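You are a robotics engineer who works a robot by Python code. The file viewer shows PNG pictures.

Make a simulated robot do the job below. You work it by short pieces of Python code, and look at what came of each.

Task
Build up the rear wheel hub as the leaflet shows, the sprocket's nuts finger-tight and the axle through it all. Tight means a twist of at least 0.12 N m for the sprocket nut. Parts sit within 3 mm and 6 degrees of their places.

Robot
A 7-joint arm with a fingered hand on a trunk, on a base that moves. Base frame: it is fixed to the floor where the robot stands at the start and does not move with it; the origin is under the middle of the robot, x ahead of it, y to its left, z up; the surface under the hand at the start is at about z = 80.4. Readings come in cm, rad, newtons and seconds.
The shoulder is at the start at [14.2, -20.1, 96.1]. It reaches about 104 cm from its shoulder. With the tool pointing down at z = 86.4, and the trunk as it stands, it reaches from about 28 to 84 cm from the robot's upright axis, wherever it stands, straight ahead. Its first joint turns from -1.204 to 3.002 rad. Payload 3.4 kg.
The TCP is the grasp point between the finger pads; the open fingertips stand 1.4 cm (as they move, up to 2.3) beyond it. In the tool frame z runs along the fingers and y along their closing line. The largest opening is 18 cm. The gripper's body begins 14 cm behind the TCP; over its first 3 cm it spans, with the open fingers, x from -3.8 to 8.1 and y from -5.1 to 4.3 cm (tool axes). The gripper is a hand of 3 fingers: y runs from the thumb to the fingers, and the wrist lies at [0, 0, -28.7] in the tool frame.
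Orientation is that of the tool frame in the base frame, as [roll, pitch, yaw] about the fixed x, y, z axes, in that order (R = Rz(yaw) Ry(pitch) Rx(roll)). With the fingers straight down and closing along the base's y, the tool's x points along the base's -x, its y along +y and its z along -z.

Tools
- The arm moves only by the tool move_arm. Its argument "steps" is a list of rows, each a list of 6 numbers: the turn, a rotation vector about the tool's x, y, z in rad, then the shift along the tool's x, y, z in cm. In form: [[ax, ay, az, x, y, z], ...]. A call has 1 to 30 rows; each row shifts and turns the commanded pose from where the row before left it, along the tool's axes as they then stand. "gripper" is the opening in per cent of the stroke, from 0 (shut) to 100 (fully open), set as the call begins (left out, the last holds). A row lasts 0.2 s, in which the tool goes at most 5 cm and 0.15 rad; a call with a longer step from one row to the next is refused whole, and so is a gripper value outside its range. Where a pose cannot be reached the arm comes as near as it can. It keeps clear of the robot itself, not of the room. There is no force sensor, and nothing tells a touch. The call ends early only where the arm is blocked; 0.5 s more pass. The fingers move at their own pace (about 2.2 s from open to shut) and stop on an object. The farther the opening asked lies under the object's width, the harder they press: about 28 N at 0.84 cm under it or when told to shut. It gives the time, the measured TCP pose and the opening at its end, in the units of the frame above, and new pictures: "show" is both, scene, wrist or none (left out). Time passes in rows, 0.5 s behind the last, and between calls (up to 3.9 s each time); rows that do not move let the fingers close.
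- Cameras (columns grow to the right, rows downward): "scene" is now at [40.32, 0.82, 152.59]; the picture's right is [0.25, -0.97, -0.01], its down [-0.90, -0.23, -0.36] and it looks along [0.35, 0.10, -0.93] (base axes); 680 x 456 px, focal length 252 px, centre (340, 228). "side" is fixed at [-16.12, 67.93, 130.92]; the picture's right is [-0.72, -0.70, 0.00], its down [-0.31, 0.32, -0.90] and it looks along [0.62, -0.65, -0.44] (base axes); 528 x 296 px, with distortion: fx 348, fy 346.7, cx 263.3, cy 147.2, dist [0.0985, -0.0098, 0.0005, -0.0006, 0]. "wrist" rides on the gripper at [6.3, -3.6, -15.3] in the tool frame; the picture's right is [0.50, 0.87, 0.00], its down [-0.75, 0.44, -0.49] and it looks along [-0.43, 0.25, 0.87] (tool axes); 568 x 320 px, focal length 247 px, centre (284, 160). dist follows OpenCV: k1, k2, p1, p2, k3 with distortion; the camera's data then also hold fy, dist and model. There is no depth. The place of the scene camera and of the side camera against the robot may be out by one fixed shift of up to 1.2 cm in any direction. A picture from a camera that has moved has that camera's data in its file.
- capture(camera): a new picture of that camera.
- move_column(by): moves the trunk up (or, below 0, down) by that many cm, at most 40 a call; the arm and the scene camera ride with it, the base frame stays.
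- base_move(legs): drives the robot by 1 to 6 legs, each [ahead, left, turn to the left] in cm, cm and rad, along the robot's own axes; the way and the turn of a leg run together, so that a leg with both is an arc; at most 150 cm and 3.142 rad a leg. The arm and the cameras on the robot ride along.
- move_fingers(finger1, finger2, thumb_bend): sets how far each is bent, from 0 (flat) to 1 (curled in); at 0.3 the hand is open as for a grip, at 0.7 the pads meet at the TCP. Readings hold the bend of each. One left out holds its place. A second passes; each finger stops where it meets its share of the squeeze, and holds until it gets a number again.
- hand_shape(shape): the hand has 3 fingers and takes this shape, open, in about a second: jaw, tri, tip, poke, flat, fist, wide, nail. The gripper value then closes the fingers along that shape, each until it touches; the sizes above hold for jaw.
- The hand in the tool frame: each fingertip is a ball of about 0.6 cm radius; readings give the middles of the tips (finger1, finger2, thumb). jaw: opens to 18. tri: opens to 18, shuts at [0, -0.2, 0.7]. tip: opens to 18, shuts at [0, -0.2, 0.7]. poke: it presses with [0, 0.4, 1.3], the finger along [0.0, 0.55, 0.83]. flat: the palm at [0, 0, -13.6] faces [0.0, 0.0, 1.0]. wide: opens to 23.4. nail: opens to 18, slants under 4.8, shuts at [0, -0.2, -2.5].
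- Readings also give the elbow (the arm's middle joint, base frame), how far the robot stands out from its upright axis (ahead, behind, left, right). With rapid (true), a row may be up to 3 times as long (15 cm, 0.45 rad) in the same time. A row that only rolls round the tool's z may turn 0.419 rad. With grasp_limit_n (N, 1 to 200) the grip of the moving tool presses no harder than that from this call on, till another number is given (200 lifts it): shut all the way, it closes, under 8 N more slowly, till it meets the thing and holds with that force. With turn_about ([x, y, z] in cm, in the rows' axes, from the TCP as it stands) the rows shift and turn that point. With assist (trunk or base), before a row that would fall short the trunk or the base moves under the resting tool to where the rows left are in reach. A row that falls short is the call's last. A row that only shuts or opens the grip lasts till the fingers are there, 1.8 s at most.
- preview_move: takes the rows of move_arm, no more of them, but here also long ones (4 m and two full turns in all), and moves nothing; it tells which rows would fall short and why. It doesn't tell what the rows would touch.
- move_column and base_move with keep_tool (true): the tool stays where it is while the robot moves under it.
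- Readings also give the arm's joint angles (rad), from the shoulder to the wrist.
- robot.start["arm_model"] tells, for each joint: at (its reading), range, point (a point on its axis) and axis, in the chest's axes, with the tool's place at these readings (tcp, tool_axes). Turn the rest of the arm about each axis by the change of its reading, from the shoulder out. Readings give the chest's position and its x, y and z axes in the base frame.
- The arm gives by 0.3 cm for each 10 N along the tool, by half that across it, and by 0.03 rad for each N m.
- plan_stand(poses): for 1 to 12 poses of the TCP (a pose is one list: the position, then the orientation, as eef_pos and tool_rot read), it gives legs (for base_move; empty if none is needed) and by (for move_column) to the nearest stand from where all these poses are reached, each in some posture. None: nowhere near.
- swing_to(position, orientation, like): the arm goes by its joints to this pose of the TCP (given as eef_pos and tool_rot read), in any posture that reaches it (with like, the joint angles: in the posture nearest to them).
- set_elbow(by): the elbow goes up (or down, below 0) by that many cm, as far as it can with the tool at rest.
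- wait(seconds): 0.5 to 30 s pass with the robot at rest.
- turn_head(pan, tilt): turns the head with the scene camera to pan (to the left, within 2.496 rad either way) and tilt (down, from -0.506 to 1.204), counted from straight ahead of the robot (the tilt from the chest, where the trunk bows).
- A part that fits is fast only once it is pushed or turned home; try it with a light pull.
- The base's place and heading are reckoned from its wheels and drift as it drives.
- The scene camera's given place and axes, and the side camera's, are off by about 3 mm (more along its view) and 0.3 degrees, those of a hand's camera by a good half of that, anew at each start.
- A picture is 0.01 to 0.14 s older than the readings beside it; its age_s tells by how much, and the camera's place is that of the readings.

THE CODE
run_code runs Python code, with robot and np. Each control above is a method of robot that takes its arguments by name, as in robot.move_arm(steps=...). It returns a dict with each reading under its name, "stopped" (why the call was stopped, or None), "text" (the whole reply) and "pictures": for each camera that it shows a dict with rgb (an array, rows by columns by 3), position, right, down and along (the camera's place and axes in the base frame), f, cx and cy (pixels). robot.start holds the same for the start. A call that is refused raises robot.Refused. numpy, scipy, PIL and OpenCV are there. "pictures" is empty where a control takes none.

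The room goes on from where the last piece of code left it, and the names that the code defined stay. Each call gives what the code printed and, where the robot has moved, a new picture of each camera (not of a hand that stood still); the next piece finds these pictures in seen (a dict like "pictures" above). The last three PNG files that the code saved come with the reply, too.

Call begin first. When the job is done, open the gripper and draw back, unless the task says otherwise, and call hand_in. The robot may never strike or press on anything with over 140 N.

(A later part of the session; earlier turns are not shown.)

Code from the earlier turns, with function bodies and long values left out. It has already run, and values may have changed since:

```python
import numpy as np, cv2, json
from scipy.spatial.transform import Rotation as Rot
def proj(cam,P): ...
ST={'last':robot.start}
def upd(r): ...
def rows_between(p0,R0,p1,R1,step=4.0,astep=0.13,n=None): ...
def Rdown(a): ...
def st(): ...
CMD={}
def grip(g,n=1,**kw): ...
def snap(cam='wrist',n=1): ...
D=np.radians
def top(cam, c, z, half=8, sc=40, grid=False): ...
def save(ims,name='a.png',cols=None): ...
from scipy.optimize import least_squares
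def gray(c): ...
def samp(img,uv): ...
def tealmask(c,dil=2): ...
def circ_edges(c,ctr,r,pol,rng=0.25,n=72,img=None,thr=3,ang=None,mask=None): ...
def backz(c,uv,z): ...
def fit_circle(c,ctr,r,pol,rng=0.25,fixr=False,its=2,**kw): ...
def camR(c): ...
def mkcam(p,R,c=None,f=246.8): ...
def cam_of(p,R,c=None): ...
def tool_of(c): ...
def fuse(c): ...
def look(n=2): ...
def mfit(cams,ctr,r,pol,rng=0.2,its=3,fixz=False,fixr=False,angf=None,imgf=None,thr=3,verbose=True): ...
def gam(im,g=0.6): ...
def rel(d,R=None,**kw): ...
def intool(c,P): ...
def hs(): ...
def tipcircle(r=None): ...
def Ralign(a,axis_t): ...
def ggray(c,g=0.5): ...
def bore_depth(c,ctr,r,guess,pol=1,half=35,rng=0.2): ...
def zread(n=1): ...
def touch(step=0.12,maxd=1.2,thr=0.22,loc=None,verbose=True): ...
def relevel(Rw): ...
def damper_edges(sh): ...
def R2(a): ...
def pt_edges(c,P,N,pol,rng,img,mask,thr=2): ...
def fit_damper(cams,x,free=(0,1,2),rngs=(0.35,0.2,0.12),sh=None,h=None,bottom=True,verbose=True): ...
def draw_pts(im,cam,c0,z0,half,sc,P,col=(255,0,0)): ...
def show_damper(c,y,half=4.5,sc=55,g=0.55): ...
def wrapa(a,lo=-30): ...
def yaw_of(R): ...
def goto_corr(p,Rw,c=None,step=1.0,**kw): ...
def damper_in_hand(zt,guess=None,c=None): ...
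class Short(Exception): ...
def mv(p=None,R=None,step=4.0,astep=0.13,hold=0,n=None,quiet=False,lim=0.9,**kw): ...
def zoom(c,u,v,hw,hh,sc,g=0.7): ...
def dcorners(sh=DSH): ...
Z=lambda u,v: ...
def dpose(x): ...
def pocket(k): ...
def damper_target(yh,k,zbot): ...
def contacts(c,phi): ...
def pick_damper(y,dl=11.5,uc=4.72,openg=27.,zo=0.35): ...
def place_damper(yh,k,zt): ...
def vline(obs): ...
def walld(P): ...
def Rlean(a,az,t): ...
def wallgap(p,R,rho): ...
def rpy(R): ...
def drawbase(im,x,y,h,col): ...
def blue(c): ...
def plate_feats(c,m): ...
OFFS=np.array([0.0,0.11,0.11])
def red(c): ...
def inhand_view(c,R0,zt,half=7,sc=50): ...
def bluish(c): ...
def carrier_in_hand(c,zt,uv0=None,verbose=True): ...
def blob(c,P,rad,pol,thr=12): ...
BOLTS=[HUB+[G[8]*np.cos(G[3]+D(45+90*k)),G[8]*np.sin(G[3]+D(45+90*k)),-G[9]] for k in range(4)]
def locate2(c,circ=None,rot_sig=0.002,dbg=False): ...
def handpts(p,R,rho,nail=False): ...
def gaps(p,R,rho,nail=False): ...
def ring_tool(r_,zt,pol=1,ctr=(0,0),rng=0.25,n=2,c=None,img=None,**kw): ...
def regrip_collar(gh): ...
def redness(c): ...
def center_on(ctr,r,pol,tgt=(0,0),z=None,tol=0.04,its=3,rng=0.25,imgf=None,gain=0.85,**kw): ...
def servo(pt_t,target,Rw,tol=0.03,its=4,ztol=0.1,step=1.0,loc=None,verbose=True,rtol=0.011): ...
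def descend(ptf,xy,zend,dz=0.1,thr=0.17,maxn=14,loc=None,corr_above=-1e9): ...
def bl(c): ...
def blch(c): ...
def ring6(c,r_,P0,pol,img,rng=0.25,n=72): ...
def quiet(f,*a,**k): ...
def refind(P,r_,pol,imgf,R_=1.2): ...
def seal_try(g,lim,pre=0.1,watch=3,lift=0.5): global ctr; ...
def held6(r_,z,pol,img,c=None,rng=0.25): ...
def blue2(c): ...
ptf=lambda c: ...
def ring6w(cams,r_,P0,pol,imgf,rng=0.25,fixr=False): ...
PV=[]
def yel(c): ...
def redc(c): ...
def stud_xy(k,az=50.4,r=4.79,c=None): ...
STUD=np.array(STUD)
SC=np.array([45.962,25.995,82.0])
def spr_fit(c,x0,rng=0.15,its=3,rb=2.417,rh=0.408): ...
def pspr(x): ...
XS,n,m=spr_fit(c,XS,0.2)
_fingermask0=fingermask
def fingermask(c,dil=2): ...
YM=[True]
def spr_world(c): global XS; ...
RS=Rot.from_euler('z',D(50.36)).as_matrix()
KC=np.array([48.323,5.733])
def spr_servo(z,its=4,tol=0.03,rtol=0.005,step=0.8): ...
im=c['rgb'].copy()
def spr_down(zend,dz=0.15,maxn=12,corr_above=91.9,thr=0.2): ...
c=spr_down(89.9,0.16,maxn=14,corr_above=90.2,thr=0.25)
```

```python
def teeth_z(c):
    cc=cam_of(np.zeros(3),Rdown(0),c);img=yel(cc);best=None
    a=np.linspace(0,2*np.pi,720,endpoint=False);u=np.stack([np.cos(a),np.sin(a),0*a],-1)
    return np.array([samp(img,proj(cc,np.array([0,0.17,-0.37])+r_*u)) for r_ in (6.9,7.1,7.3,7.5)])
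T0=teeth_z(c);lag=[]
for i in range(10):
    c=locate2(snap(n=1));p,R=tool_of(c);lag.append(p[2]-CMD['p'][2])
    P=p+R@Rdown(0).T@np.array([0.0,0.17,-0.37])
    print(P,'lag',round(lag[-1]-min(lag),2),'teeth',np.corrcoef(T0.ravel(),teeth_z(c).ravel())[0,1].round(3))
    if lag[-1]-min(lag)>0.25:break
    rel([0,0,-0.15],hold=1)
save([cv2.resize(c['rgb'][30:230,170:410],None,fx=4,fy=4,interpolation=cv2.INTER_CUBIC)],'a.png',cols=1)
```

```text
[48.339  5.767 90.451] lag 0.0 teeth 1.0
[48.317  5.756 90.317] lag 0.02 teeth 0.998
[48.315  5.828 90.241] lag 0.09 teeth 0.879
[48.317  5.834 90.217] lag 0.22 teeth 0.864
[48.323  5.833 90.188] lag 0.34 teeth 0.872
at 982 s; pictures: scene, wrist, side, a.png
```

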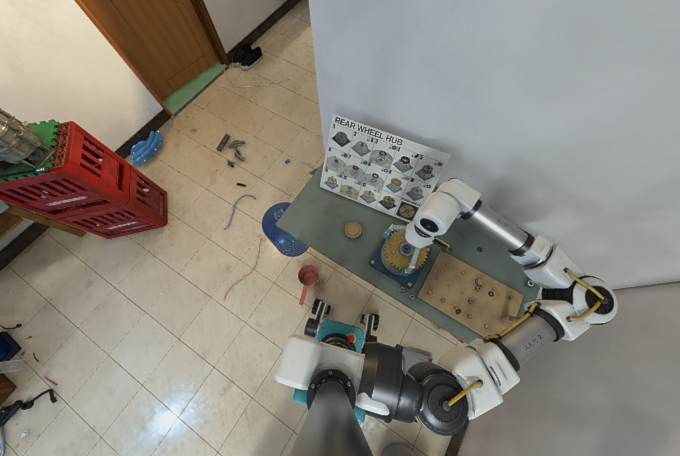

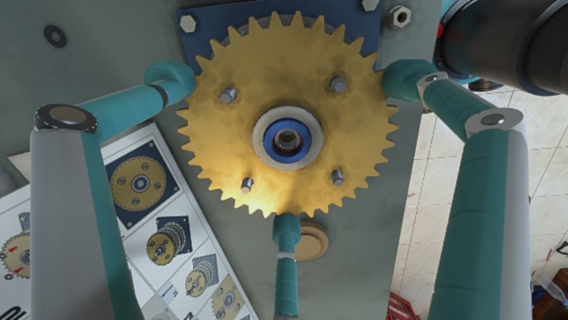

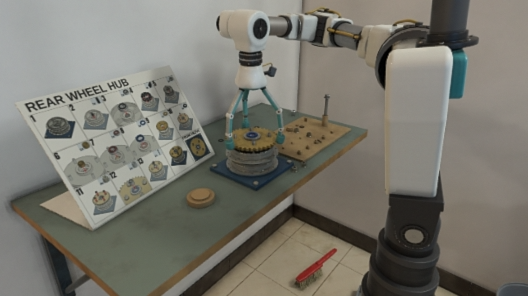

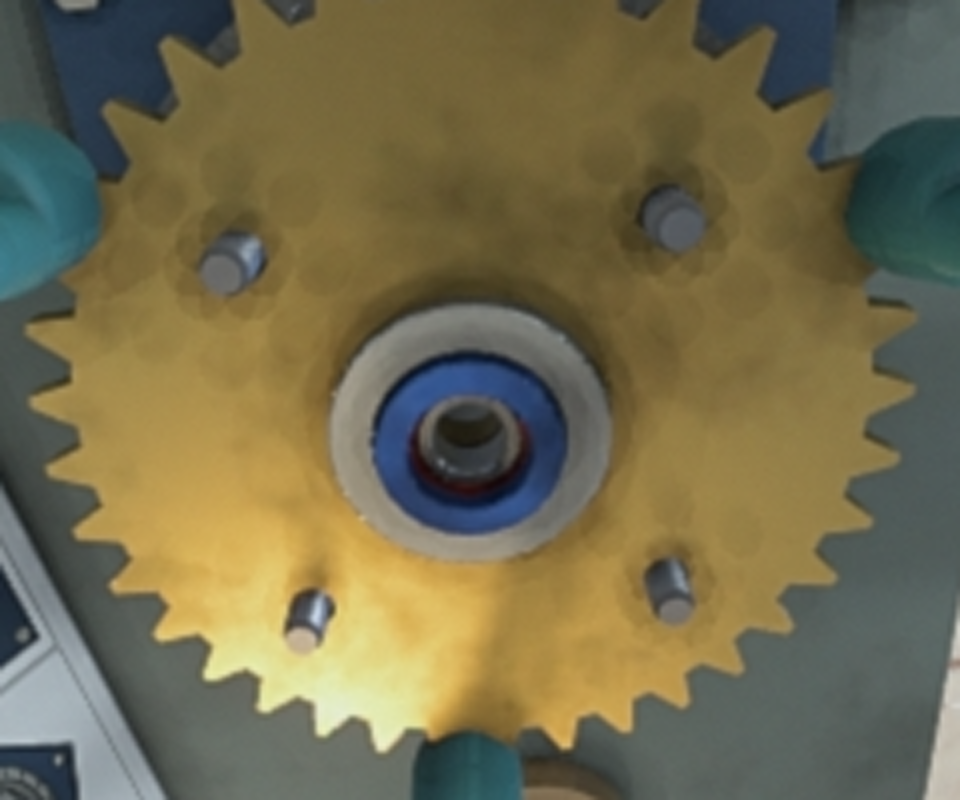

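```python
hs();print(tipcircle())
rel([0,0,0.25],hold=1)
grip(16.5/18*100,4);hs()
rel([0,0,3.0],step=0.8)
YM[0]=False
def spr_top(c,z0=90.1):
    """fit level centre/height/yaw of the sprocket from its teeth"""
    img=yel(c);a=np.linspace(0,2*np.pi,720,endpoint=False);u=np.stack([np.cos(a),np.sin(a),0*a],-1);m=fingermask(c)
    return img
c=locate2(snap(n=2),dbg=True);print(tool_of(c)[0])
save([top(c,KC,90.1,8.5,50)],'a.png')
s=snap('side',3);uv=proj(s,[48.3,5.7,89]);print(uv)
save([cv2.resize(s['rgb'][int(uv[1])-30:int(uv[1])+40,int(uv[0])-50:int(uv[0])+50],None,fx=9,fy=9,interpolation=cv2.INTER_CUBIC)],'b.png')
```

```text
w 13.64 bend [0.39, 0.4, 0.41] tips [[6.38, 3.92, 0.8], [-6.4, 3.8, 0.85], [0.03, -7.2, 0.75]]
(array([0.025, 0.176, 0.8  ]), 7.376153304410647)
w 16.64 bend [0.34, 0.33, 0.33] tips [[7.62, 4.34, 0.82], [-7.69, 4.57, 0.8], [0.0, -8.94, 0.7]]
n 50 2 [48] med 0.43 [0.019 0.033 0.154] [-1.1  0.3  2.6]
[48.462  5.819 93.478]
[252.65  141.483]
at 986 s; pictures: scene, wrist, side, a.png, b.png
```

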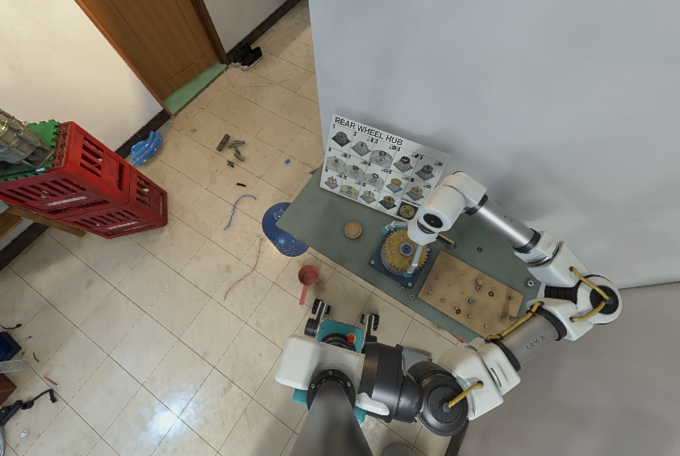

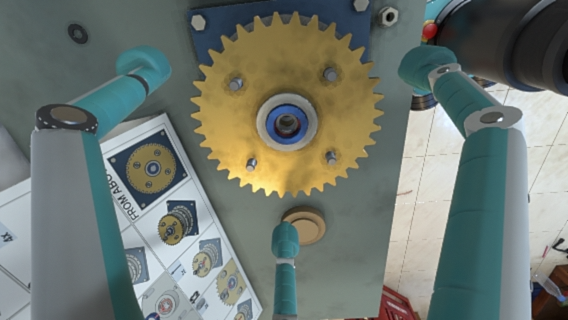

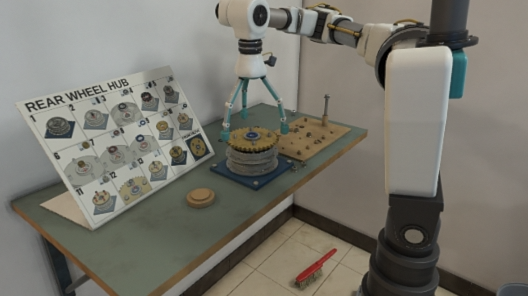

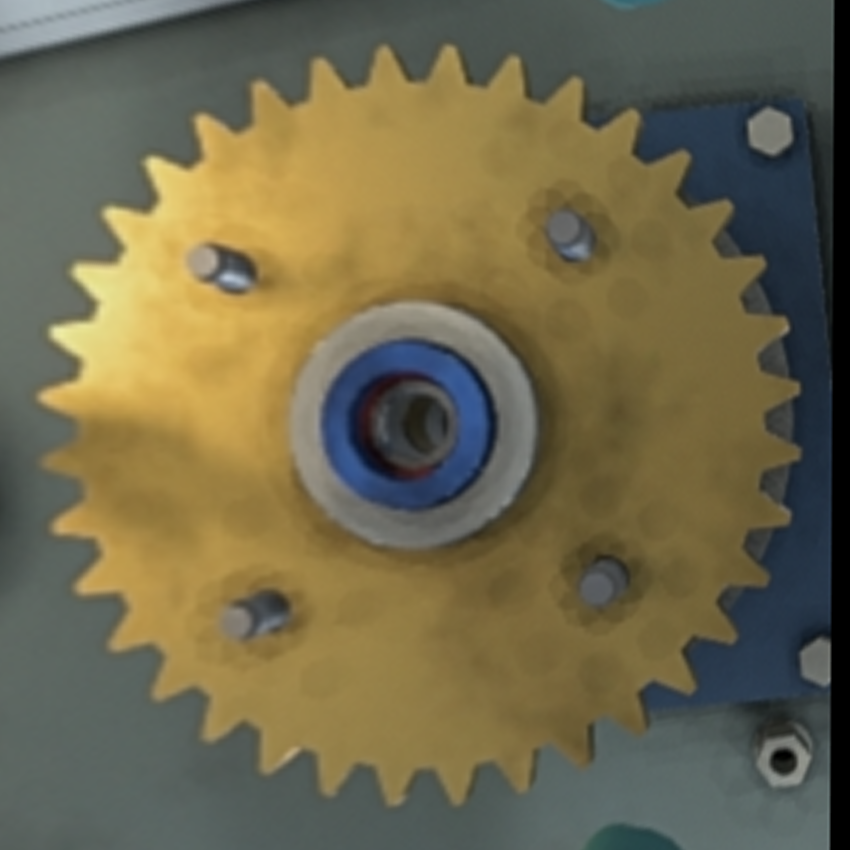

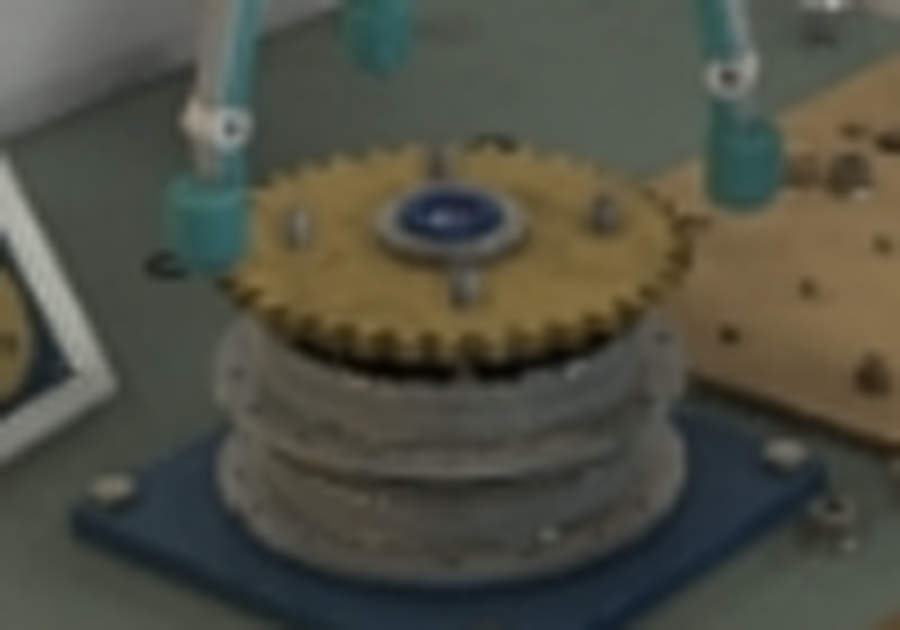

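```python
V9=[c]
for a in (150,240):
    mv([48.3,5.7,94.5],Rdown(D(a)),hold=2,astep=0.15);V9.append(locate2(snap(n=2),dbg=True))
def ynorm(c):
    a=c['rgb'].astype(np.float32);return np.clip((a[...,0]-a[...,2])/(a[...,0]+8),-0.1,0.6)
def tooth_tips(c,ctr,yaw0):
    """outline points (mid flank) of the top face: returns radius of the half-duty circle per tooth"""
    img=yel(c);m=_fingermask0(c);out=[]
    for k in range(36):
        a0=yaw0+D(10*k);t=np.linspace(-D(5),D(5),41);rr=np.linspace(6.6,7.9,53)
        A,Rr=np.meshgrid(a0+t,rr);P=np.array(ctr)+np.stack([Rr*np.cos(A),Rr*np.sin(A),0*A],-1);uv=proj(c,P)
        if uv.min()<2 or uv[...,0].max()>565 or uv[...,1].max()>317 or m[uv[...,1].astype(int),uv[...,0].astype(int)].any():continue
        I=samp(img,uv);hi=np.median(I[:3]);lo=np.median(I[-3:]);W=np.clip(((I-lo)/(hi-lo)-0.3)/0.4,0,1)
        duty=W.mean(1);re=6.6+duty.mean()*1.3;w=W[(rr>7.0)].sum(0);am=a0+(w*t).sum()/w.sum()
        out.append((k,proj(c,np.array(ctr)+re*np.array([np.cos(am),np.sin(am),0])),re))
    return out
def fit_teeth(cams,ctr,yaw0,re=None):
    x=np.r_[ctr,0,0,yaw0,re or 7.15]
    for it in range(3):
        O=[tooth_tips(c,x[:3],x[5]) for c in cams]
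        def f(y):
            Rm=Rot.from_rotvec([y[3],y[4],0]).as_matrix();o=[]
            for c,T in zip(cams,O):
                for k,uv,_ in T:
                    a=y[5]+D(10*k);o.append(proj(c,y[:3]+Rm@((re or y[6])*np.array([np.cos(a),np.sin(a),0])))-uv)
            return np.concatenate(o)
        s=least_squares(f,x+1e-6,loss='cauchy',f_scale=0.3);x=s.x
    print(x[:3],'tilt',np.degrees(x[3:5]).round(2),'yaw',np.degrees(x[5]).round(2),'re',x[6].round(3),[len(o) for o in O],np.median(np.abs(s.fun)).round(2));return x
x0=fit_teeth(PV,SC,D(5.33))
x1=fit_teeth(V9,[KC[0],KC[1],90.2],D(5.33))
x1=fit_teeth(V9,[KC[0],KC[1],90.2],D(5.33),re=x0[6])
print(mfit(V9,[KC[0],KC[1],91.1],1.59,-1,0.15,imgf=blue2))
save([top(c,KC,90.2,8,32) for c in V9],'a.png')
```

```text
n 44 1 [48] med 0.36 [-0.026  0.042  0.209] [-0.4  0.3  2.3]
mv err [-0.04  0.23  0.25] [-0.004 -0.003 -0.   ]
n 53 3 [48] med 0.42 [-0.028  0.047  0.03 ] [2.2 0.2 1.9]
[45.967 25.995 81.986] tilt [ 0.07 -0.17] yaw 5.35 re 7.186 [36, 36, 36] 0.19
[48.311  5.778 90.122] tilt [ 0.13 -0.03] yaw 5.69 re 7.191 [36, 34, 36] 0.2
[48.311  5.777 90.127] tilt [ 0.14 -0.02] yaw 5.69 re 7.186 [36, 34, 36] 0.2
[48.317  5.727 91.045  1.594] n [72, 72, 72] med 0.011
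[48.317  5.727 91.045  1.594]
at 992 s; pictures: scene, wrist, side, a.png
```

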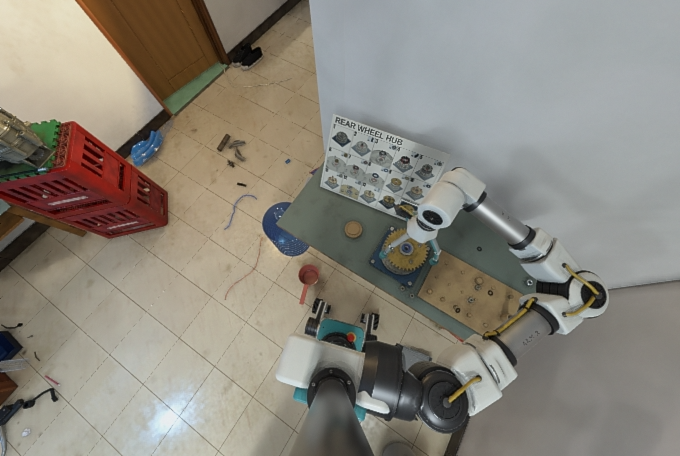

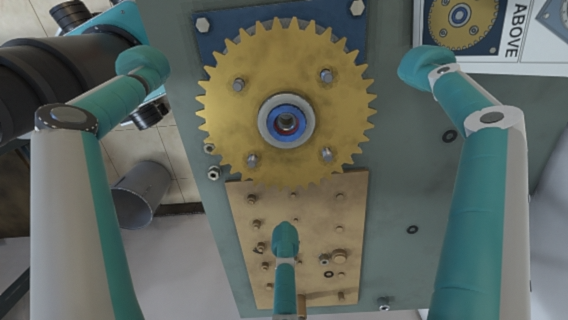

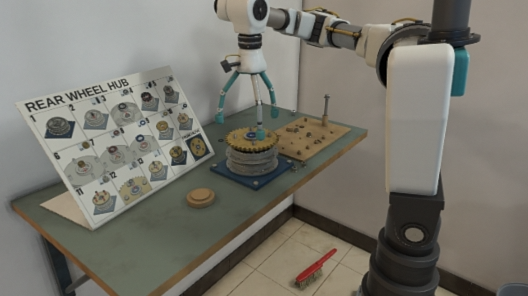

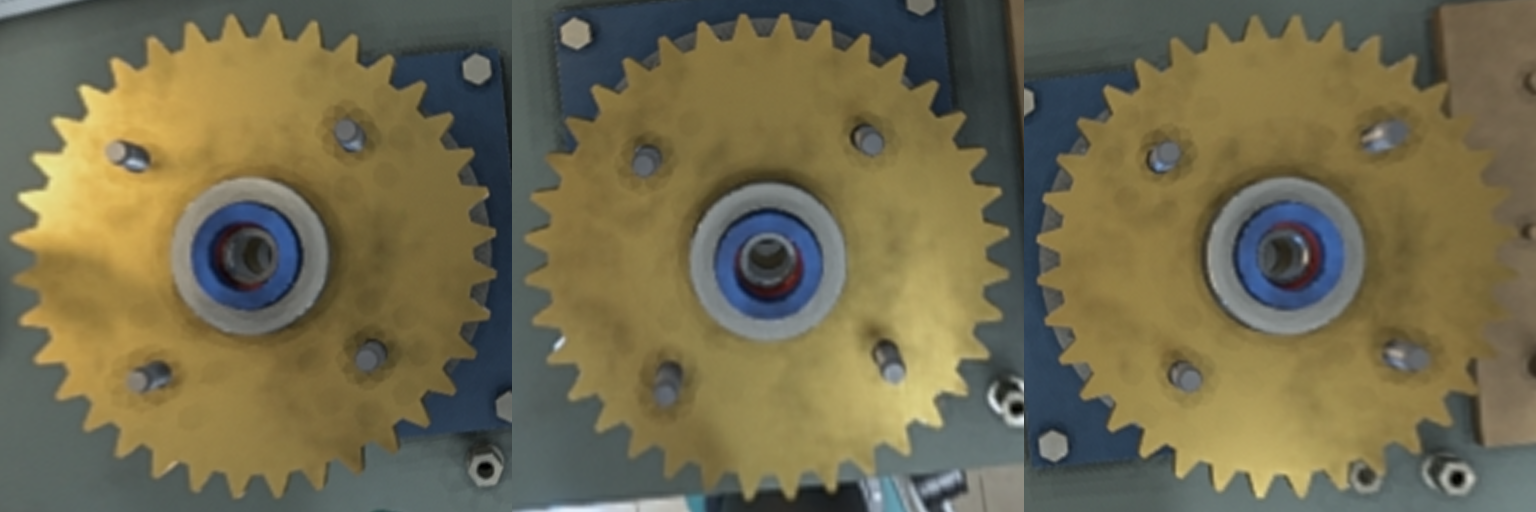

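```python
SPR=x1.copy()
W0=[(70.1,-0.3),(69.4,-16.9),(56.3,-27.4),(43.6,-20.8)]
for w in W0:
    print(w,walld(np.array([[w[0],w[1],80]])))
    for a in range(0,120,20): print('  ',a,gaps([w[0],w[1],78.3 if w[0]>60 else 79.2],Rdown(D(a)),2.0,True))
```

```text
(70.1, -0.3) [15.438]
   0 {'leaf': np.float64(4.9), 'wall': np.float64(7.4), 'axle': np.float64(29.2)}
   20 {'leaf': np.float64(4.9), 'wall': np.float64(9.0), 'axle': np.float64(28.1)}
   40 {'leaf': np.float64(4.7), 'wall': np.float64(9.4), 'axle': np.float64(28.0)}
   60 {'leaf': np.float64(2.7), 'wall': np.float64(8.2), 'axle': np.float64(29.1)}
   80 {'leaf': np.float64(1.2), 'wall': np.float64(7.0), 'axle': np.float64(29.4)}
   100 {'leaf': np.float64(2.4), 'wall': np.float64(6.8), 'axle': np.float64(29.3)}
(69.4, -16.9) [17.74]
   0 {'leaf': np.float64(20.9), 'wall': np.float64(9.7), 'axle': np.float64(14.6)}
   20 {'leaf': np.float64(20.4), 'wall': np.float64(11.3), 'axle': np.float64(14.3)}
   40 {'leaf': np.float64(18.4), 'wall': np.float64(11.7), 'axle': np.float64(15.3)}
   60 {'leaf': np.float64(17.3), 'wall': np.float64(10.5), 'axle': np.float64(15.8)}
   80 {'leaf': np.float64(17.5), 'wall': np.float64(9.3), 'axle': np.float64(15.6)}
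   100 {'leaf': np.float64(18.8), 'wall': np.float64(9.1), 'axle': np.float64(16.6)}
(56.3, -27.4) [31.794]
   0 {'leaf': np.float64(31.4), 'wall': np.float64(23.8), 'axle': np.float64(0.4)}
   20 {'leaf': np.float64(29.4), 'wall': np.float64(25.3), 'axle': np.float64(-1.1)}
   40 {'leaf': np.float64(28.4), 'wall': np.float64(25.8), 'axle': np.float64(-0.2)}
   60 {'leaf': np.float64(28.4), 'wall': np.float64(24.5), 'axle': np.float64(1.3)}
   80 {'leaf': np.float64(29.6), 'wall': np.float64(23.4), 'axle': np.float64(-1.0)}
   100 {'leaf': np.float64(31.6), 'wall': np.float64(23.1), 'axle': np.float64(0.6)}
(43.6, -20.8) [43.796]
   0 {'leaf': np.float64(28.0), 'wall': np.float64(35.8), 'axle': np.float64(7.3)}
   20 {'leaf': np.float64(27.1), 'wall': np.float64(37.3), 'axle': np.float64(5.8)}
   40 {'leaf': np.float64(27.3), 'wall': np.float64(37.8), 'axle': np.float64(5.9)}
   60 {'leaf': np.float64(28.6), 'wall': np.float64(36.6), 'axle': np.float64(6.2)}
   80 {'leaf': np.float64(30.8), 'wall': np.float64(35.4), 'axle': np.float64(4.8)}
   100 {'leaf': np.float64(29.8), 'wall': np.float64(35.1), 'axle': np.float64(4.9)}
at 992 s; pictures: none, as the robot has not moved
```

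```python
r=ST['last'];print({k:r[k] for k in r if k not in('pictures','text')})
def eul(R): return Rot.from_matrix(R).as_euler('xyz').tolist()
pts=[(70.1,-0.3,78.3),(69.4,-16.9,78.3),(56.3,-27.4,79),(43.6,-20.8,79),(38.6,-1.4,81),(38.5,-5.6,81),(55.1,-22.8,82),(49.5,-22.9,82),(68.8,-37.2,82),(51,-34.4,93),(48.3,5.7,106),(44.6,8.8,89)]
print(robot.plan_stand(poses=[list(p)+eul(Rdown(D(60))) for p in pts])['text'])
for p in pts:
    rows=rows_between(CMD['p'],CMD['R'],np.array(p,float),CMD['R'],step=20)
    print(p,robot.preview_move(steps=rows)['text'][:200])
```

```text
{'stopped': None, 't': 991.6, 'eef_pos': [48.26, 5.93, 94.75], 'tool_rot': [3.137, 0.002, 1.047], 'width': 16.64, 'shape': 'tri', 'bend': [0.34, 0.33, 0.33], 'fingertips': [[7.62, 4.34, 0.82], [-7.69, 4.57, 0.8], [0.0, -8.94, 0.7]], 'joint angles': [1.688, 0.857, -1.325, 2.037, -1.466, 1.796, -1.03], 'elbow': [51.71, -28.17, 115.57], "joints allow a turn about the tool's z of": [4.014, -1.92], 'trunk travel left (down, up)': [-25.5, 28.7], 'robot x, y, heading': [3.33, 2.68, 0.395], 'stands out': [54.1, 28.2, 27.0, 55.1], 'chest position': [6.77, 3.61, 114.97], 'chest axes': [[0.9156, 0.3837, -0.1199], [-0.3861, 0.9225, 0.0041], [0.1122, 0.0425, 0.9928]], 'head pan, tilt': [0.257, 1.201]}
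legs: []
by: 0.0
(70.1, -0.3, 78.3) every row is in reach
fingertips at the last pose, as now bent (base frame): [[77.7, 4.1, 77.7], [70.1, -9.2, 77.7], [62.4, 4.2, 77.7]]
(69.4, -16.9, 78.3) every row is in reach
fingertips at the last pose, as now bent (base frame): [[77.0, -12.5, 77.7], [69.4, -25.8, 77.7], [61.7, -12.4, 77.8]]
(56.3, -27.4, 79) every row is in reach
fingertips at the last pose, as now bent (base frame): [[63.9, -23.0, 78.4], [56.3, -36.2, 78.4], [48.5, -22.8, 78.5]]
(43.6, -20.8, 79) every row is in reach
fingertips at the last pose, as now bent (base frame): [[51.2, -16.3, 78.3], [43.6, -29.6, 78.4], [35.9, -16.2, 78.4]]
(38.6, -1.4, 81) every row is in reach
fingertips at the last pose, as now bent (base frame): [[46.2, 3.1, 80.3], [38.6, -10.2, 80.3], [30.9, 3.2, 80.3]]
(38.5, -5.6, 81) every row is in reach
fingertips at the last pose, as now bent (base frame): [[46.1, -1.1, 80.3], [38.5, -14.4, 80.3], [30.8, -1.0, 80.4]]
(55.1, -22.8, 82) every row is in reach
fingertips at the last pose, as now bent (base frame): [[62.7, -18.4, 81.4], [55.1, -31.6, 81.4], [47.3, -18.2, 81.4]]
(49.5, -22.9, 82) every row is in reach
fingertips at the last pose, as now bent (base frame): [[57.1, -18.4, 81.4], [49.5, -31.7, 81.4], [41.7, -18.3, 81.4]]
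(68.8, -37.2, 82) every row is in reach
fingertips at the last pose, as now bent (base frame): [[76.3, -32.8, 81.5], [68.7, -46.1, 81.5], [61.0, -32.7, 81.5]]
(51, -34.4, 93) every row is in reach
fingertips at the last pose, as now bent (base frame): [[58.5, -29.9, 92.4], [50.9, -43.2, 92.4], [43.2, -29.8, 92.5]]
(48.3, 5.7, 106) every row is in reach
fingertips at the last pose, as now bent (base frame): [[55.9, 10.2, 105.3], [48.3, -3.1, 105.3], [40.6, 10.3, 105.4]]
(44.6, 8.8, 89) every row is in reach
fingertips at the last pose, as now bent (base frame): [[52.2, 13.3, 88.3], [44.6, 0.0, 88.3], [36.9, 13.4, 88.3]]
at 992 s; pictures: scene, wrist, side
```

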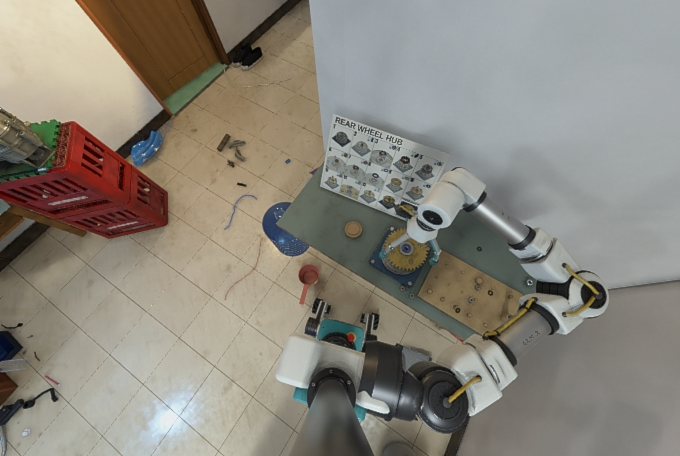

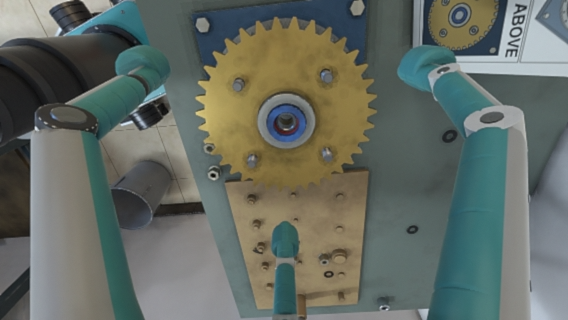

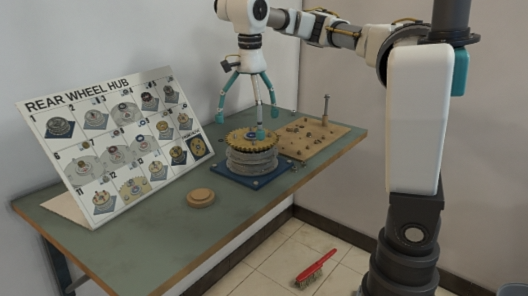

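```python
mv([50,3,98],Rdown(D(150)),astep=0.15)
mv([62,-10,98],Rdown(D(40)),astep=0.15)
upd(robot.hand_shape(shape='nail'));grip(3.2/18*100,6,grasp_limit_n=5);hs()
mv([69.4,-16.9,88],Rdown(D(40)),hold=1)
mv([69.4,-16.9,80.5],Rdown(D(40)),step=2.5,hold=2)
c=look();st();print(ST['last']['elbow'])
save([top(c,[69.4,-16.9],80.1,3,100,grid=True)],'a.png')
```

```text
w 3.19 bend [0.68, 0.68, 0.48] tips [[1.82, 1.07, -2.41], [-2.02, 1.14, -2.47], [0.01, -2.23, -2.5]]
t 1005.1 pos [69.33, -16.96, 80.74] rot [3.14, -0.005, -2.446] w 3.22 nail q [1.56, 1.264, -1.525, 1.538, -1.614, 1.494, 1.548] trunk [-25.5, 28.7]
[43.0, -41.22, 112.79]
at 1005 s; pictures: scene, wrist, side, a.png
```

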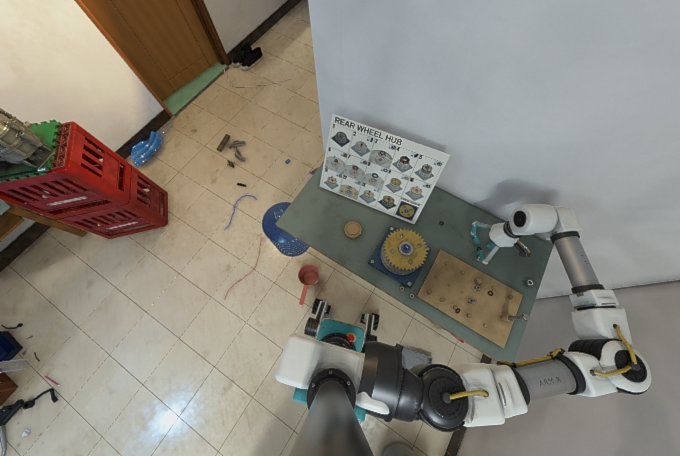

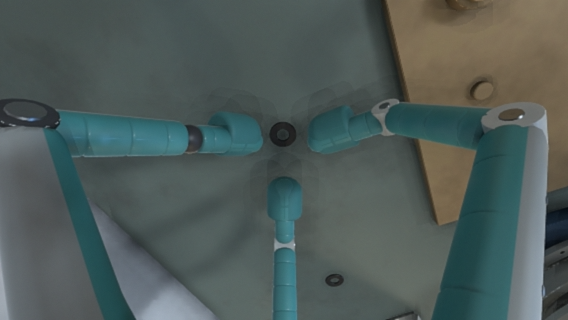

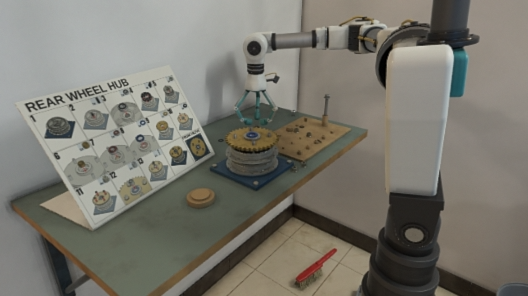

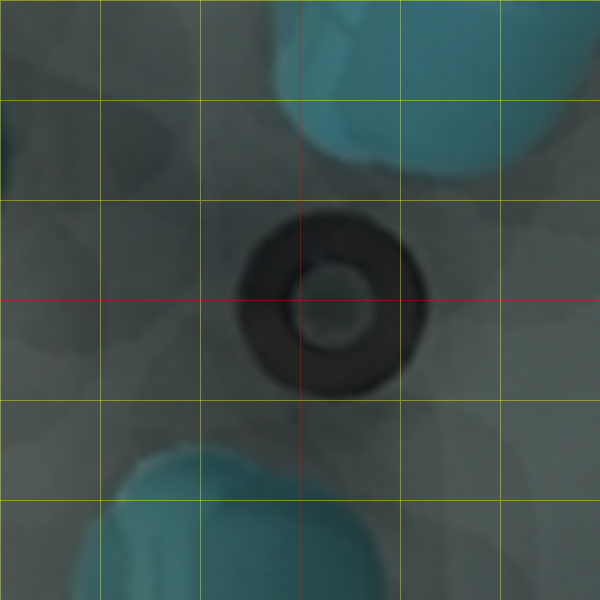

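```python
def gch(c): return c['rgb'][...,1].astype(np.float32)
WO=0.93;WI=0.43
def wzoom(c,zt=-1.9,half=2.2,sc=90):
    cc=cam_of(np.zeros(3),Rdown(D(150)),c);return gam(top(cc,[0,0],-zt,half,sc),0.6) if False else np.clip(255*(top(cc,[0,0],-zt,half,sc)/255.)**0.7*1.3,0,255).astype(np.uint8)
ctr=refind([69.35,-17.2,80.0],WO,1,gch,0.6)
c,ctr=center_on(ctr,WO,1,z=78.7,imgf=gch,tol=0.04,thr=2,its=4)
z_,pr=touch(maxd=1.0);print(z_,pr);rel([0,0,pr-0.1])
c=look();print(ring_tool(WO,-1.9,1,img=gch,c=c,thr=2)[:3],tipcircle())
ims=[wzoom(c)]
grip(0,n=1,grasp_limit_n=5);hs();print(tipcircle());ims.append(wzoom(snap()))
rel([0,0,0.9],step=0.8,hold=0);hs();print(tipcircle());ims.append(wzoom(snap()))
for i in range(3):
    upd(robot.wait(seconds=1.0));hs();ims.append(wzoom(snap()))
save(ims,'a.png',cols=3)
```

```text
obj [ 69.362 -17.182  80.   ] 0.953 tool [ 69.244 -17.026  80.698] d [ 0.121 -0.154 -1.998] tilt [ 3.1 -3.5  0. ]
  obj [ 69.334 -17.128  80.   ] 0.964 tool [ 69.432 -17.038  78.685] d [-0.102 -0.093  0.   ] tilt [ 2.2 -3.   0. ]
  obj [ 69.33  -17.086  80.   ] 0.967 tool [ 69.344 -17.094  78.643] d [-0.016  0.008  0.   ] tilt [ 0.1 -1.4  0. ]
cmd [78.5  78.38 78.26 78.14 78.02 77.9  77.78] z [78.64 78.6  78.51 78.25 78.25 78.21 78.2 ]
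78.20153906342188 0.23927231396202586
(array([ 0.174, -0.07 , -1.9  ]), np.float64(0.95), np.float64(0.006)) (array([-0.12 ,  0.015, -2.43 ]), 2.208042115836986)
w 1.31 bend [0.72, 0.72, 0.48] tips [[1.16, 0.61, -2.48], [-1.17, 0.56, -2.48], [0.04, -1.08, -2.6]]
(array([ 0.004,  0.16 , -2.52 ]), 1.2404201720986254)
w 1.27 bend [0.72, 0.73, 0.48] tips [[1.16, 0.61, -2.48], [-1.17, 0.56, -2.48], [-0.02, -1.22, -2.62]]
(array([ 0.006,  0.058, -2.527]), 1.2787499698633629)
w 1.3 bend [0.72, 0.72, 0.48] tips [[1.16, 0.61, -2.48], [-1.17, 0.56, -2.48], [-0.02, -1.22, -2.62]]
w 1.3 bend [0.72, 0.72, 0.48] tips [[1.16, 0.61, -2.48], [-1.17, 0.56, -2.48], [-0.02, -1.22, -2.62]]
w 1.3 bend [0.72, 0.72, 0.48] tips [[1.16, 0.61, -2.48], [-1.17, 0.56, -2.48], [-0.02, -1.22, -2.62]]
at 1017 s; pictures: scene, wrist, side, a.png
```

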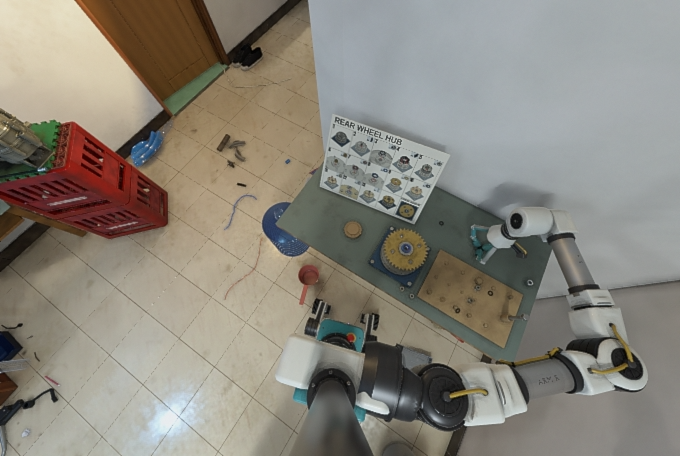

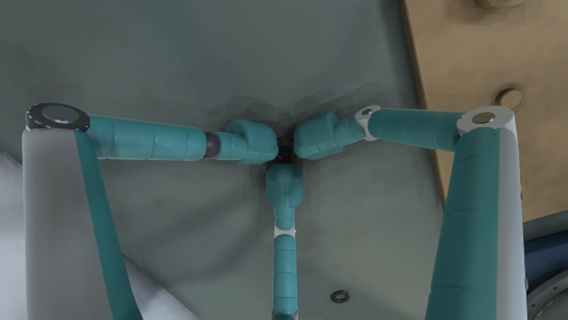

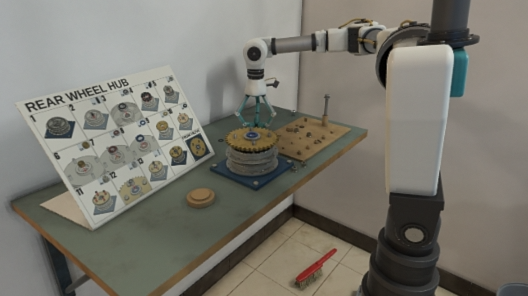

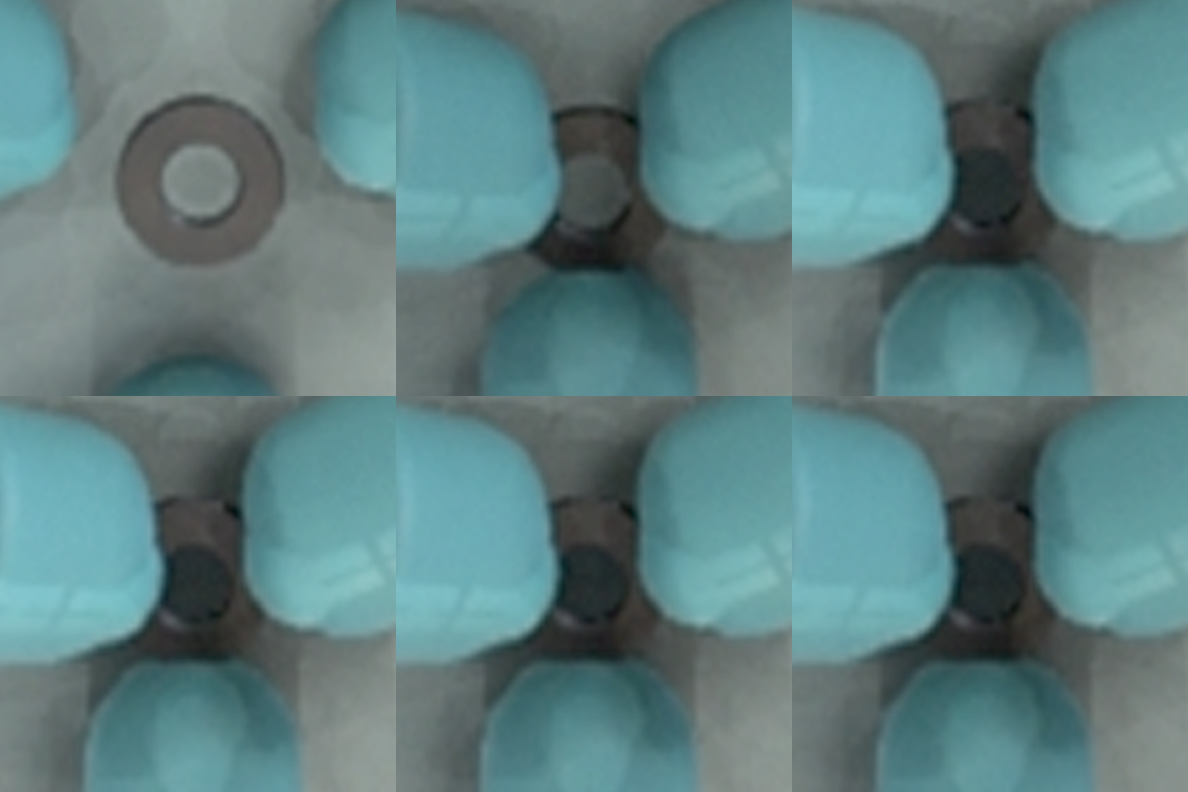

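```python
def tooth_pts(c,X,m):
    img=yel(c);Rm=Rot.from_rotvec([X[3],X[4],0]).as_matrix();out=[]
    t=np.linspace(-D(5),D(5),25);rr=np.linspace(6.6,7.9,33)
    for k in range(36):
        a0=X[5]+D(10*k);A,Rr=np.meshgrid(a0+t,rr);P=X[:3]+np.stack([Rr*np.cos(A),Rr*np.sin(A),0*A],-1)@Rm.T;uv=proj(c,P)
        if uv.min()<2 or uv[...,0].max()>565 or uv[...,1].max()>317 or m[uv[...,1].astype(int),uv[...,0].astype(int)].any():continue
        I=samp(img,uv);hi=np.median(I[:2]);lo=np.median(I[-2:])
        if hi-lo<25:continue
        W=np.clip(((I-lo)/(hi-lo)-0.3)/0.4,0,1);re=6.6+W.mean()*1.3;w=W[rr>7.0].sum(0)
        if w.sum()<1:continue
        am=a0+(w*t).sum()/w.sum()
        out.append((X[:3]+Rm@(X[6]*np.array([np.cos(a0),np.sin(a0),0])),proj(c,X[:3]+Rm@(re*np.array([np.cos(am),np.sin(am),0])))))
    return out
CIRC3=[(np.array([48.32,5.734,90.7]),2.381,-1,gray),(np.array([48.317,5.727,91.05]),1.594,-1,blue2)]
def locate3(c,rot_sig=0.002,dbg=False):
    c0=fuse(c);m=_fingermask0(c0);R=camR(c0);d=np.r_[OFFS,0,0,0.002];c=dict(c);c['_tm']=tealmask(c);d0=d.copy()
    mk=lambda d:mkcam(c0['position']+d[:3],Rot.from_rotvec(d[3:]).as_matrix()@R,c)
    ym=cv2.dilate((ynorm(c)>0.35).astype(np.uint8),np.ones((5,5),np.uint8))>0
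    for it in range(3):
        c1=mk(d);Ft=tooth_pts(c1,SPR,m);Fc=[];Fb=[]
        for P in BOLTS:
            b=blob(c1,P,1.05,1,25)
            if b is not None and not (m|ym)[int(b[1]),int(b[0])]:Fb.append((P,b))
        for ctr,r_,pol,f_ in CIRC3:
            im=-yel(c) if f_ is gray else f_(c)
            uv=circ_edges(c1,ctr,r_,pol,0.25 if it==0 else 0.13,img=im,mask=m,thr=4,n=48)
            if len(uv):Fc.append((ctr,r_,uv))
        def res(d):
            cc=mk(d);o=[np.zeros(0)]
            if Ft:o.append(((proj(cc,np.array([P for P,b in Ft]))-np.array([b for P,b in Ft]))/0.35).ravel())
            for P,b in Fb:o.append((proj(cc,P)-b)/0.25)
            for ctr,r_,uv in Fc:o.append((np.linalg.norm(backz(cc,uv,ctr[2])[:,:2]-ctr[:2],axis=1)-r_)/0.03)
            return np.concatenate(o)
        def f(d):
            r_=res(d);return np.r_[np.sign(r_)*np.sqrt(np.log1p(r_**2/2)*2),(d[:3]-d0[:3])/0.09,(d[3:]-d0[3:])/rot_sig]
        d=least_squares(f,d+1e-5,x_scale=[.05]*3+[.002]*3).x
    o=mk(d);o['shift']=d[:3]
    if dbg:print('n',len(Ft),len(Fb),[len(x[2]) for x in Fc],'med',np.median(np.abs(res(d))).round(2),d[:3],(d[3:]*1000).round(1))
    return o
# consistency with the earlier located views
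print(mfit(V9,[48.32,5.734,90.7],2.38,1,0.12,imgf=yel))
rel([0,0,4],step=0.8);c=look();ims=[wzoom(c)];hs()
for k,a in enumerate((20.4,110.4,80.4,50.4)):print(k,gaps(np.r_[STUD[k][:2],88.3],Rdown(D(a)),2.0,True))
mv([69,-17,93],step=2.5)
mv(np.r_[STUD[3][:2],92],Rdown(D(50.4)),step=2.5,hold=2);hs()
c=locate3(snap(n=2),dbg=True);print(tool_of(c)[0]);c2=locate2(snap(n=2),dbg=True);print(tool_of(c2)[0]);ims.append(wzoom(c))
save(ims,'a.png')
```

```text
[48.318  5.736 90.613  2.453] n [72, 71, 61] med 0.017
[48.318  5.736 90.613  2.453]
w 1.3 bend [0.72, 0.72, 0.48] tips [[1.16, 0.61, -2.48], [-1.17, 0.56, -2.48], [-0.02, -1.22, -2.62]]
0 {'leaf': np.float64(11.3), 'wall': np.float64(26.7), 'axle': np.float64(34.7)}
1 {'leaf': np.float64(15.8), 'wall': np.float64(31.5), 'axle': np.float64(34.3)}
2 {'leaf': np.float64(17.7), 'wall': np.float64(31.5), 'axle': np.float64(28.0)}
3 {'leaf': np.float64(14.1), 'wall': np.float64(26.8), 'axle': np.float64(28.1)}
w 1.31 bend [0.72, 0.72, 0.48] tips [[1.16, 0.61, -2.48], [-1.11, 0.63, -2.48], [-0.02, -1.22, -2.62]]
n 22 2 [21, 23] med 0.5 [0.016 0.065 0.09 ] [ 0.8 -0.1  2. ]
[52.006  2.916 92.103]
n 38 6 [21] med 0.58 [0.015 0.114 0.067] [-0.4 -0.9  1.6]
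[52.02   2.946 92.073]
at 1023 s; pictures: scene, wrist, side, a.png
```

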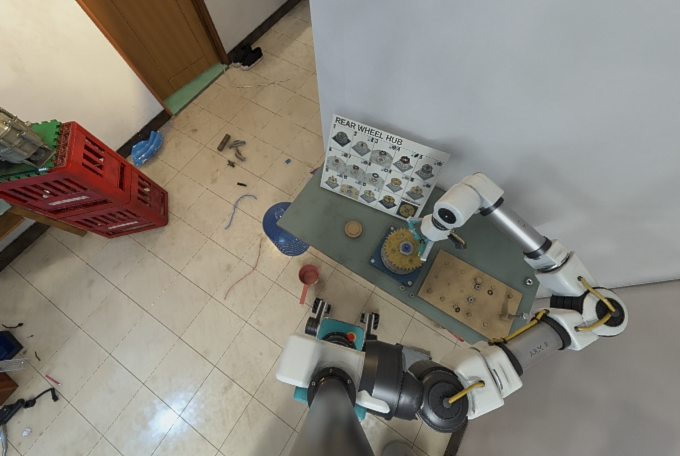

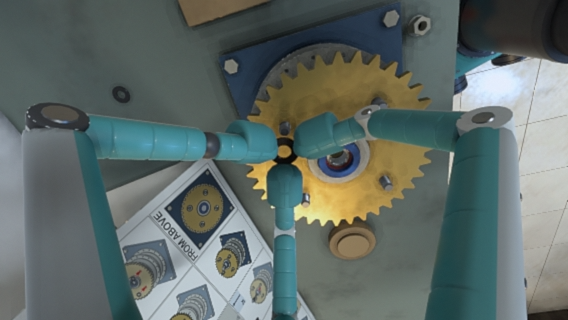

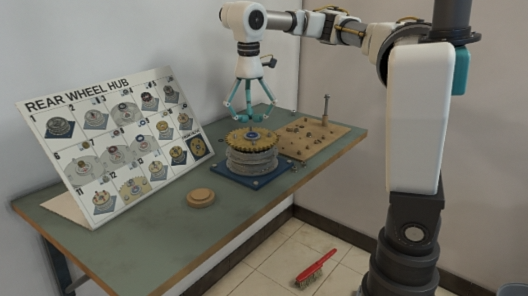

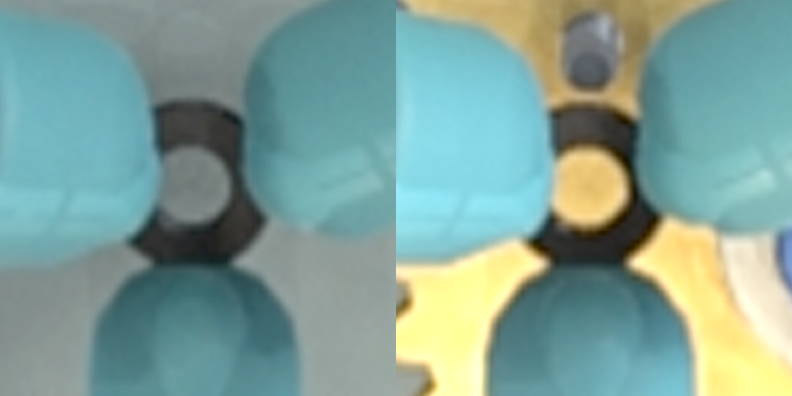

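```python
CIRC3[0]=(np.array([48.318,5.736,90.613]),2.453,-1,gray)
def whole(c,zt,ctr=(0,0)):
    cc=cam_of(np.zeros(3),Rdown(0),c);a=cc['rgb'].astype(np.float32);teal=(a[...,1]-a[...,0]>12)&(a[...,2]-a[...,0]>12)
    f=fit_circle(cc,[-ctr[0],ctr[1],-zt],0.42,-1,0.28,its=3,img=redc(cc),mask=teal,n=48)
    return np.array([-f[0][0],f[0][1],zt]),round(f[1],3),round(f[3],3),len(f[2])
for zt in (-1.88,-2.0,-2.1):print(whole(c,zt,(0.1,0)))
print(tipcircle())
```

```text
(array([ 0.062, -0.11 , -1.88 ]), np.float64(0.428), np.float64(0.006), 46)
(array([ 0.116, -0.141, -2.   ]), np.float64(0.424), np.float64(0.005), 46)
(array([ 0.161, -0.167, -2.1  ]), np.float64(0.422), np.float64(0.005), 45)
(array([ 0.02 ,  0.05 , -2.527]), 1.270290083639458)
at 1023 s; pictures: none, as the robot has not moved
```

```python
LOC=locate3
wp=whole(c,-1.88,(0.1,0))[0];k=3;Rw=Rdown(D(50.4))
c=servo(wp,np.r_[STUD[k][:2],91.75],Rw,tol=0.035,its=5)
def wz2(c,P=None):
    im=wzoom(c,half=1.6,sc=120)
    if P is not None:
        q=Rdown(D(150))@intool(c,P);cc=cam_of(np.zeros(3),Rdown(D(150)),c)
        a=np.linspace(0,2*np.pi,40);uv=proj(cc,q+0.3*np.stack([np.cos(a),np.sin(a),0*a],-1));w=backz(cc,uv,1.9)
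        for x,y,_ in w:cv2.circle(im,(int((1.6-y)*120),int((1.6-x)*120)),1,(255,0,0),-1)
    return im
ims=[wz2(c,STUD[k])]
c,l=descend(lambda c:wp,STUD[k][:2],91.48,dz=0.1,corr_above=91.4);ims.append(wz2(c,STUD[k]))
save(ims,'a.png')
```

```text
at [52.054  2.802 93.997] d [-0.041 -0.125 -2.247] rot [0.3 1.5 3.2]
  at [51.984  2.751 91.749] d [ 0.029 -0.075  0.001] rot [-1.8 -1.2 -3.5]
  at [51.973  2.704 91.802] d [ 0.04  -0.027 -0.052] rot [-1.6 -0.9 -5.8]
  at [51.985  2.702 91.811] d [ 0.028 -0.025 -0.061] rot [-1.6 -0.9 -5.7]
  at [51.978  2.67  91.79 ] d [ 0.034  0.006 -0.04 ] rot [-0.9 -0.8 -6.1]
  P [51.98   2.669 91.787] d [0.033 0.008] tcp 89.91 lag 0.0
  P [52.125  2.691 91.657] d [-0.112 -0.015] tcp 89.78 lag 0.0
  P [52.036  2.684 91.55 ] d [-0.023 -0.007] tcp 89.67 lag 0.0
  P [51.984  2.702 91.46 ] d [ 0.028 -0.026] tcp 89.58 lag 0.01
at 1028 s; pictures: scene, wrist, side, a.png
```

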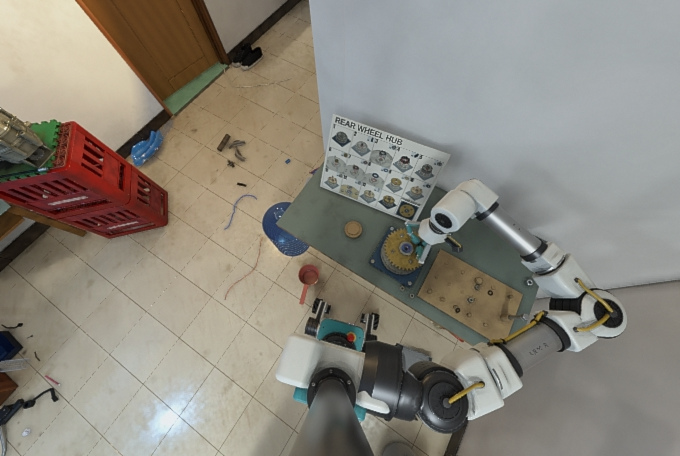

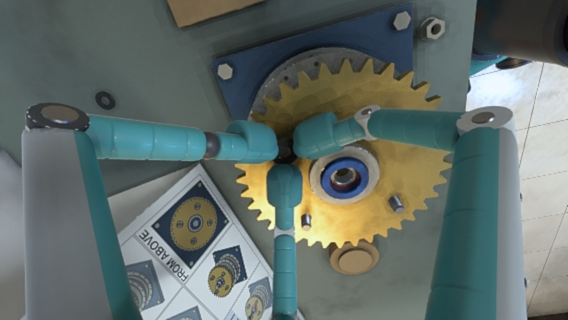

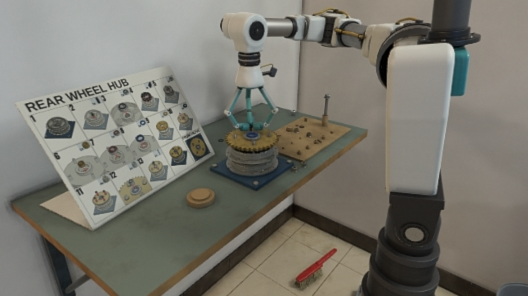

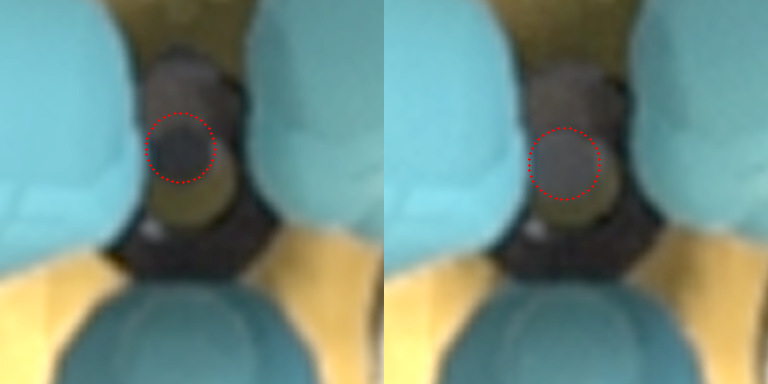

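```python
c,l=descend(lambda c:wp,STUD[k][:2],90.95,dz=0.13,corr_above=90.0);ims=[wz2(c,STUD[k])];hs()
save(ims,'a.png')
```

```text
P [51.983  2.708 91.454] d [ 0.029 -0.031] tcp 89.57 lag 0.0
  P [51.954  2.647 91.343] d [0.058 0.03 ] tcp 89.46 lag 0.02
  P [51.997  2.616 91.251] d [0.016 0.061] tcp 89.37 lag 0.06
  P [51.998  2.575 91.113] d [0.015 0.102] tcp 89.23 lag 0.05
  P [51.987  2.573 90.953] d [0.026 0.103] tcp 89.07 lag 0.02
  P [52.007  2.588 90.889] d [0.006 0.089] tcp 89.01 lag 0.08
w 0.98 bend [0.72, 0.74, 0.48] tips [[1.08, 0.5, -2.36], [-0.73, 0.4, -2.61], [0.0, -1.03, -2.55]]
at 1032 s; pictures: scene, wrist, side, a.png
```

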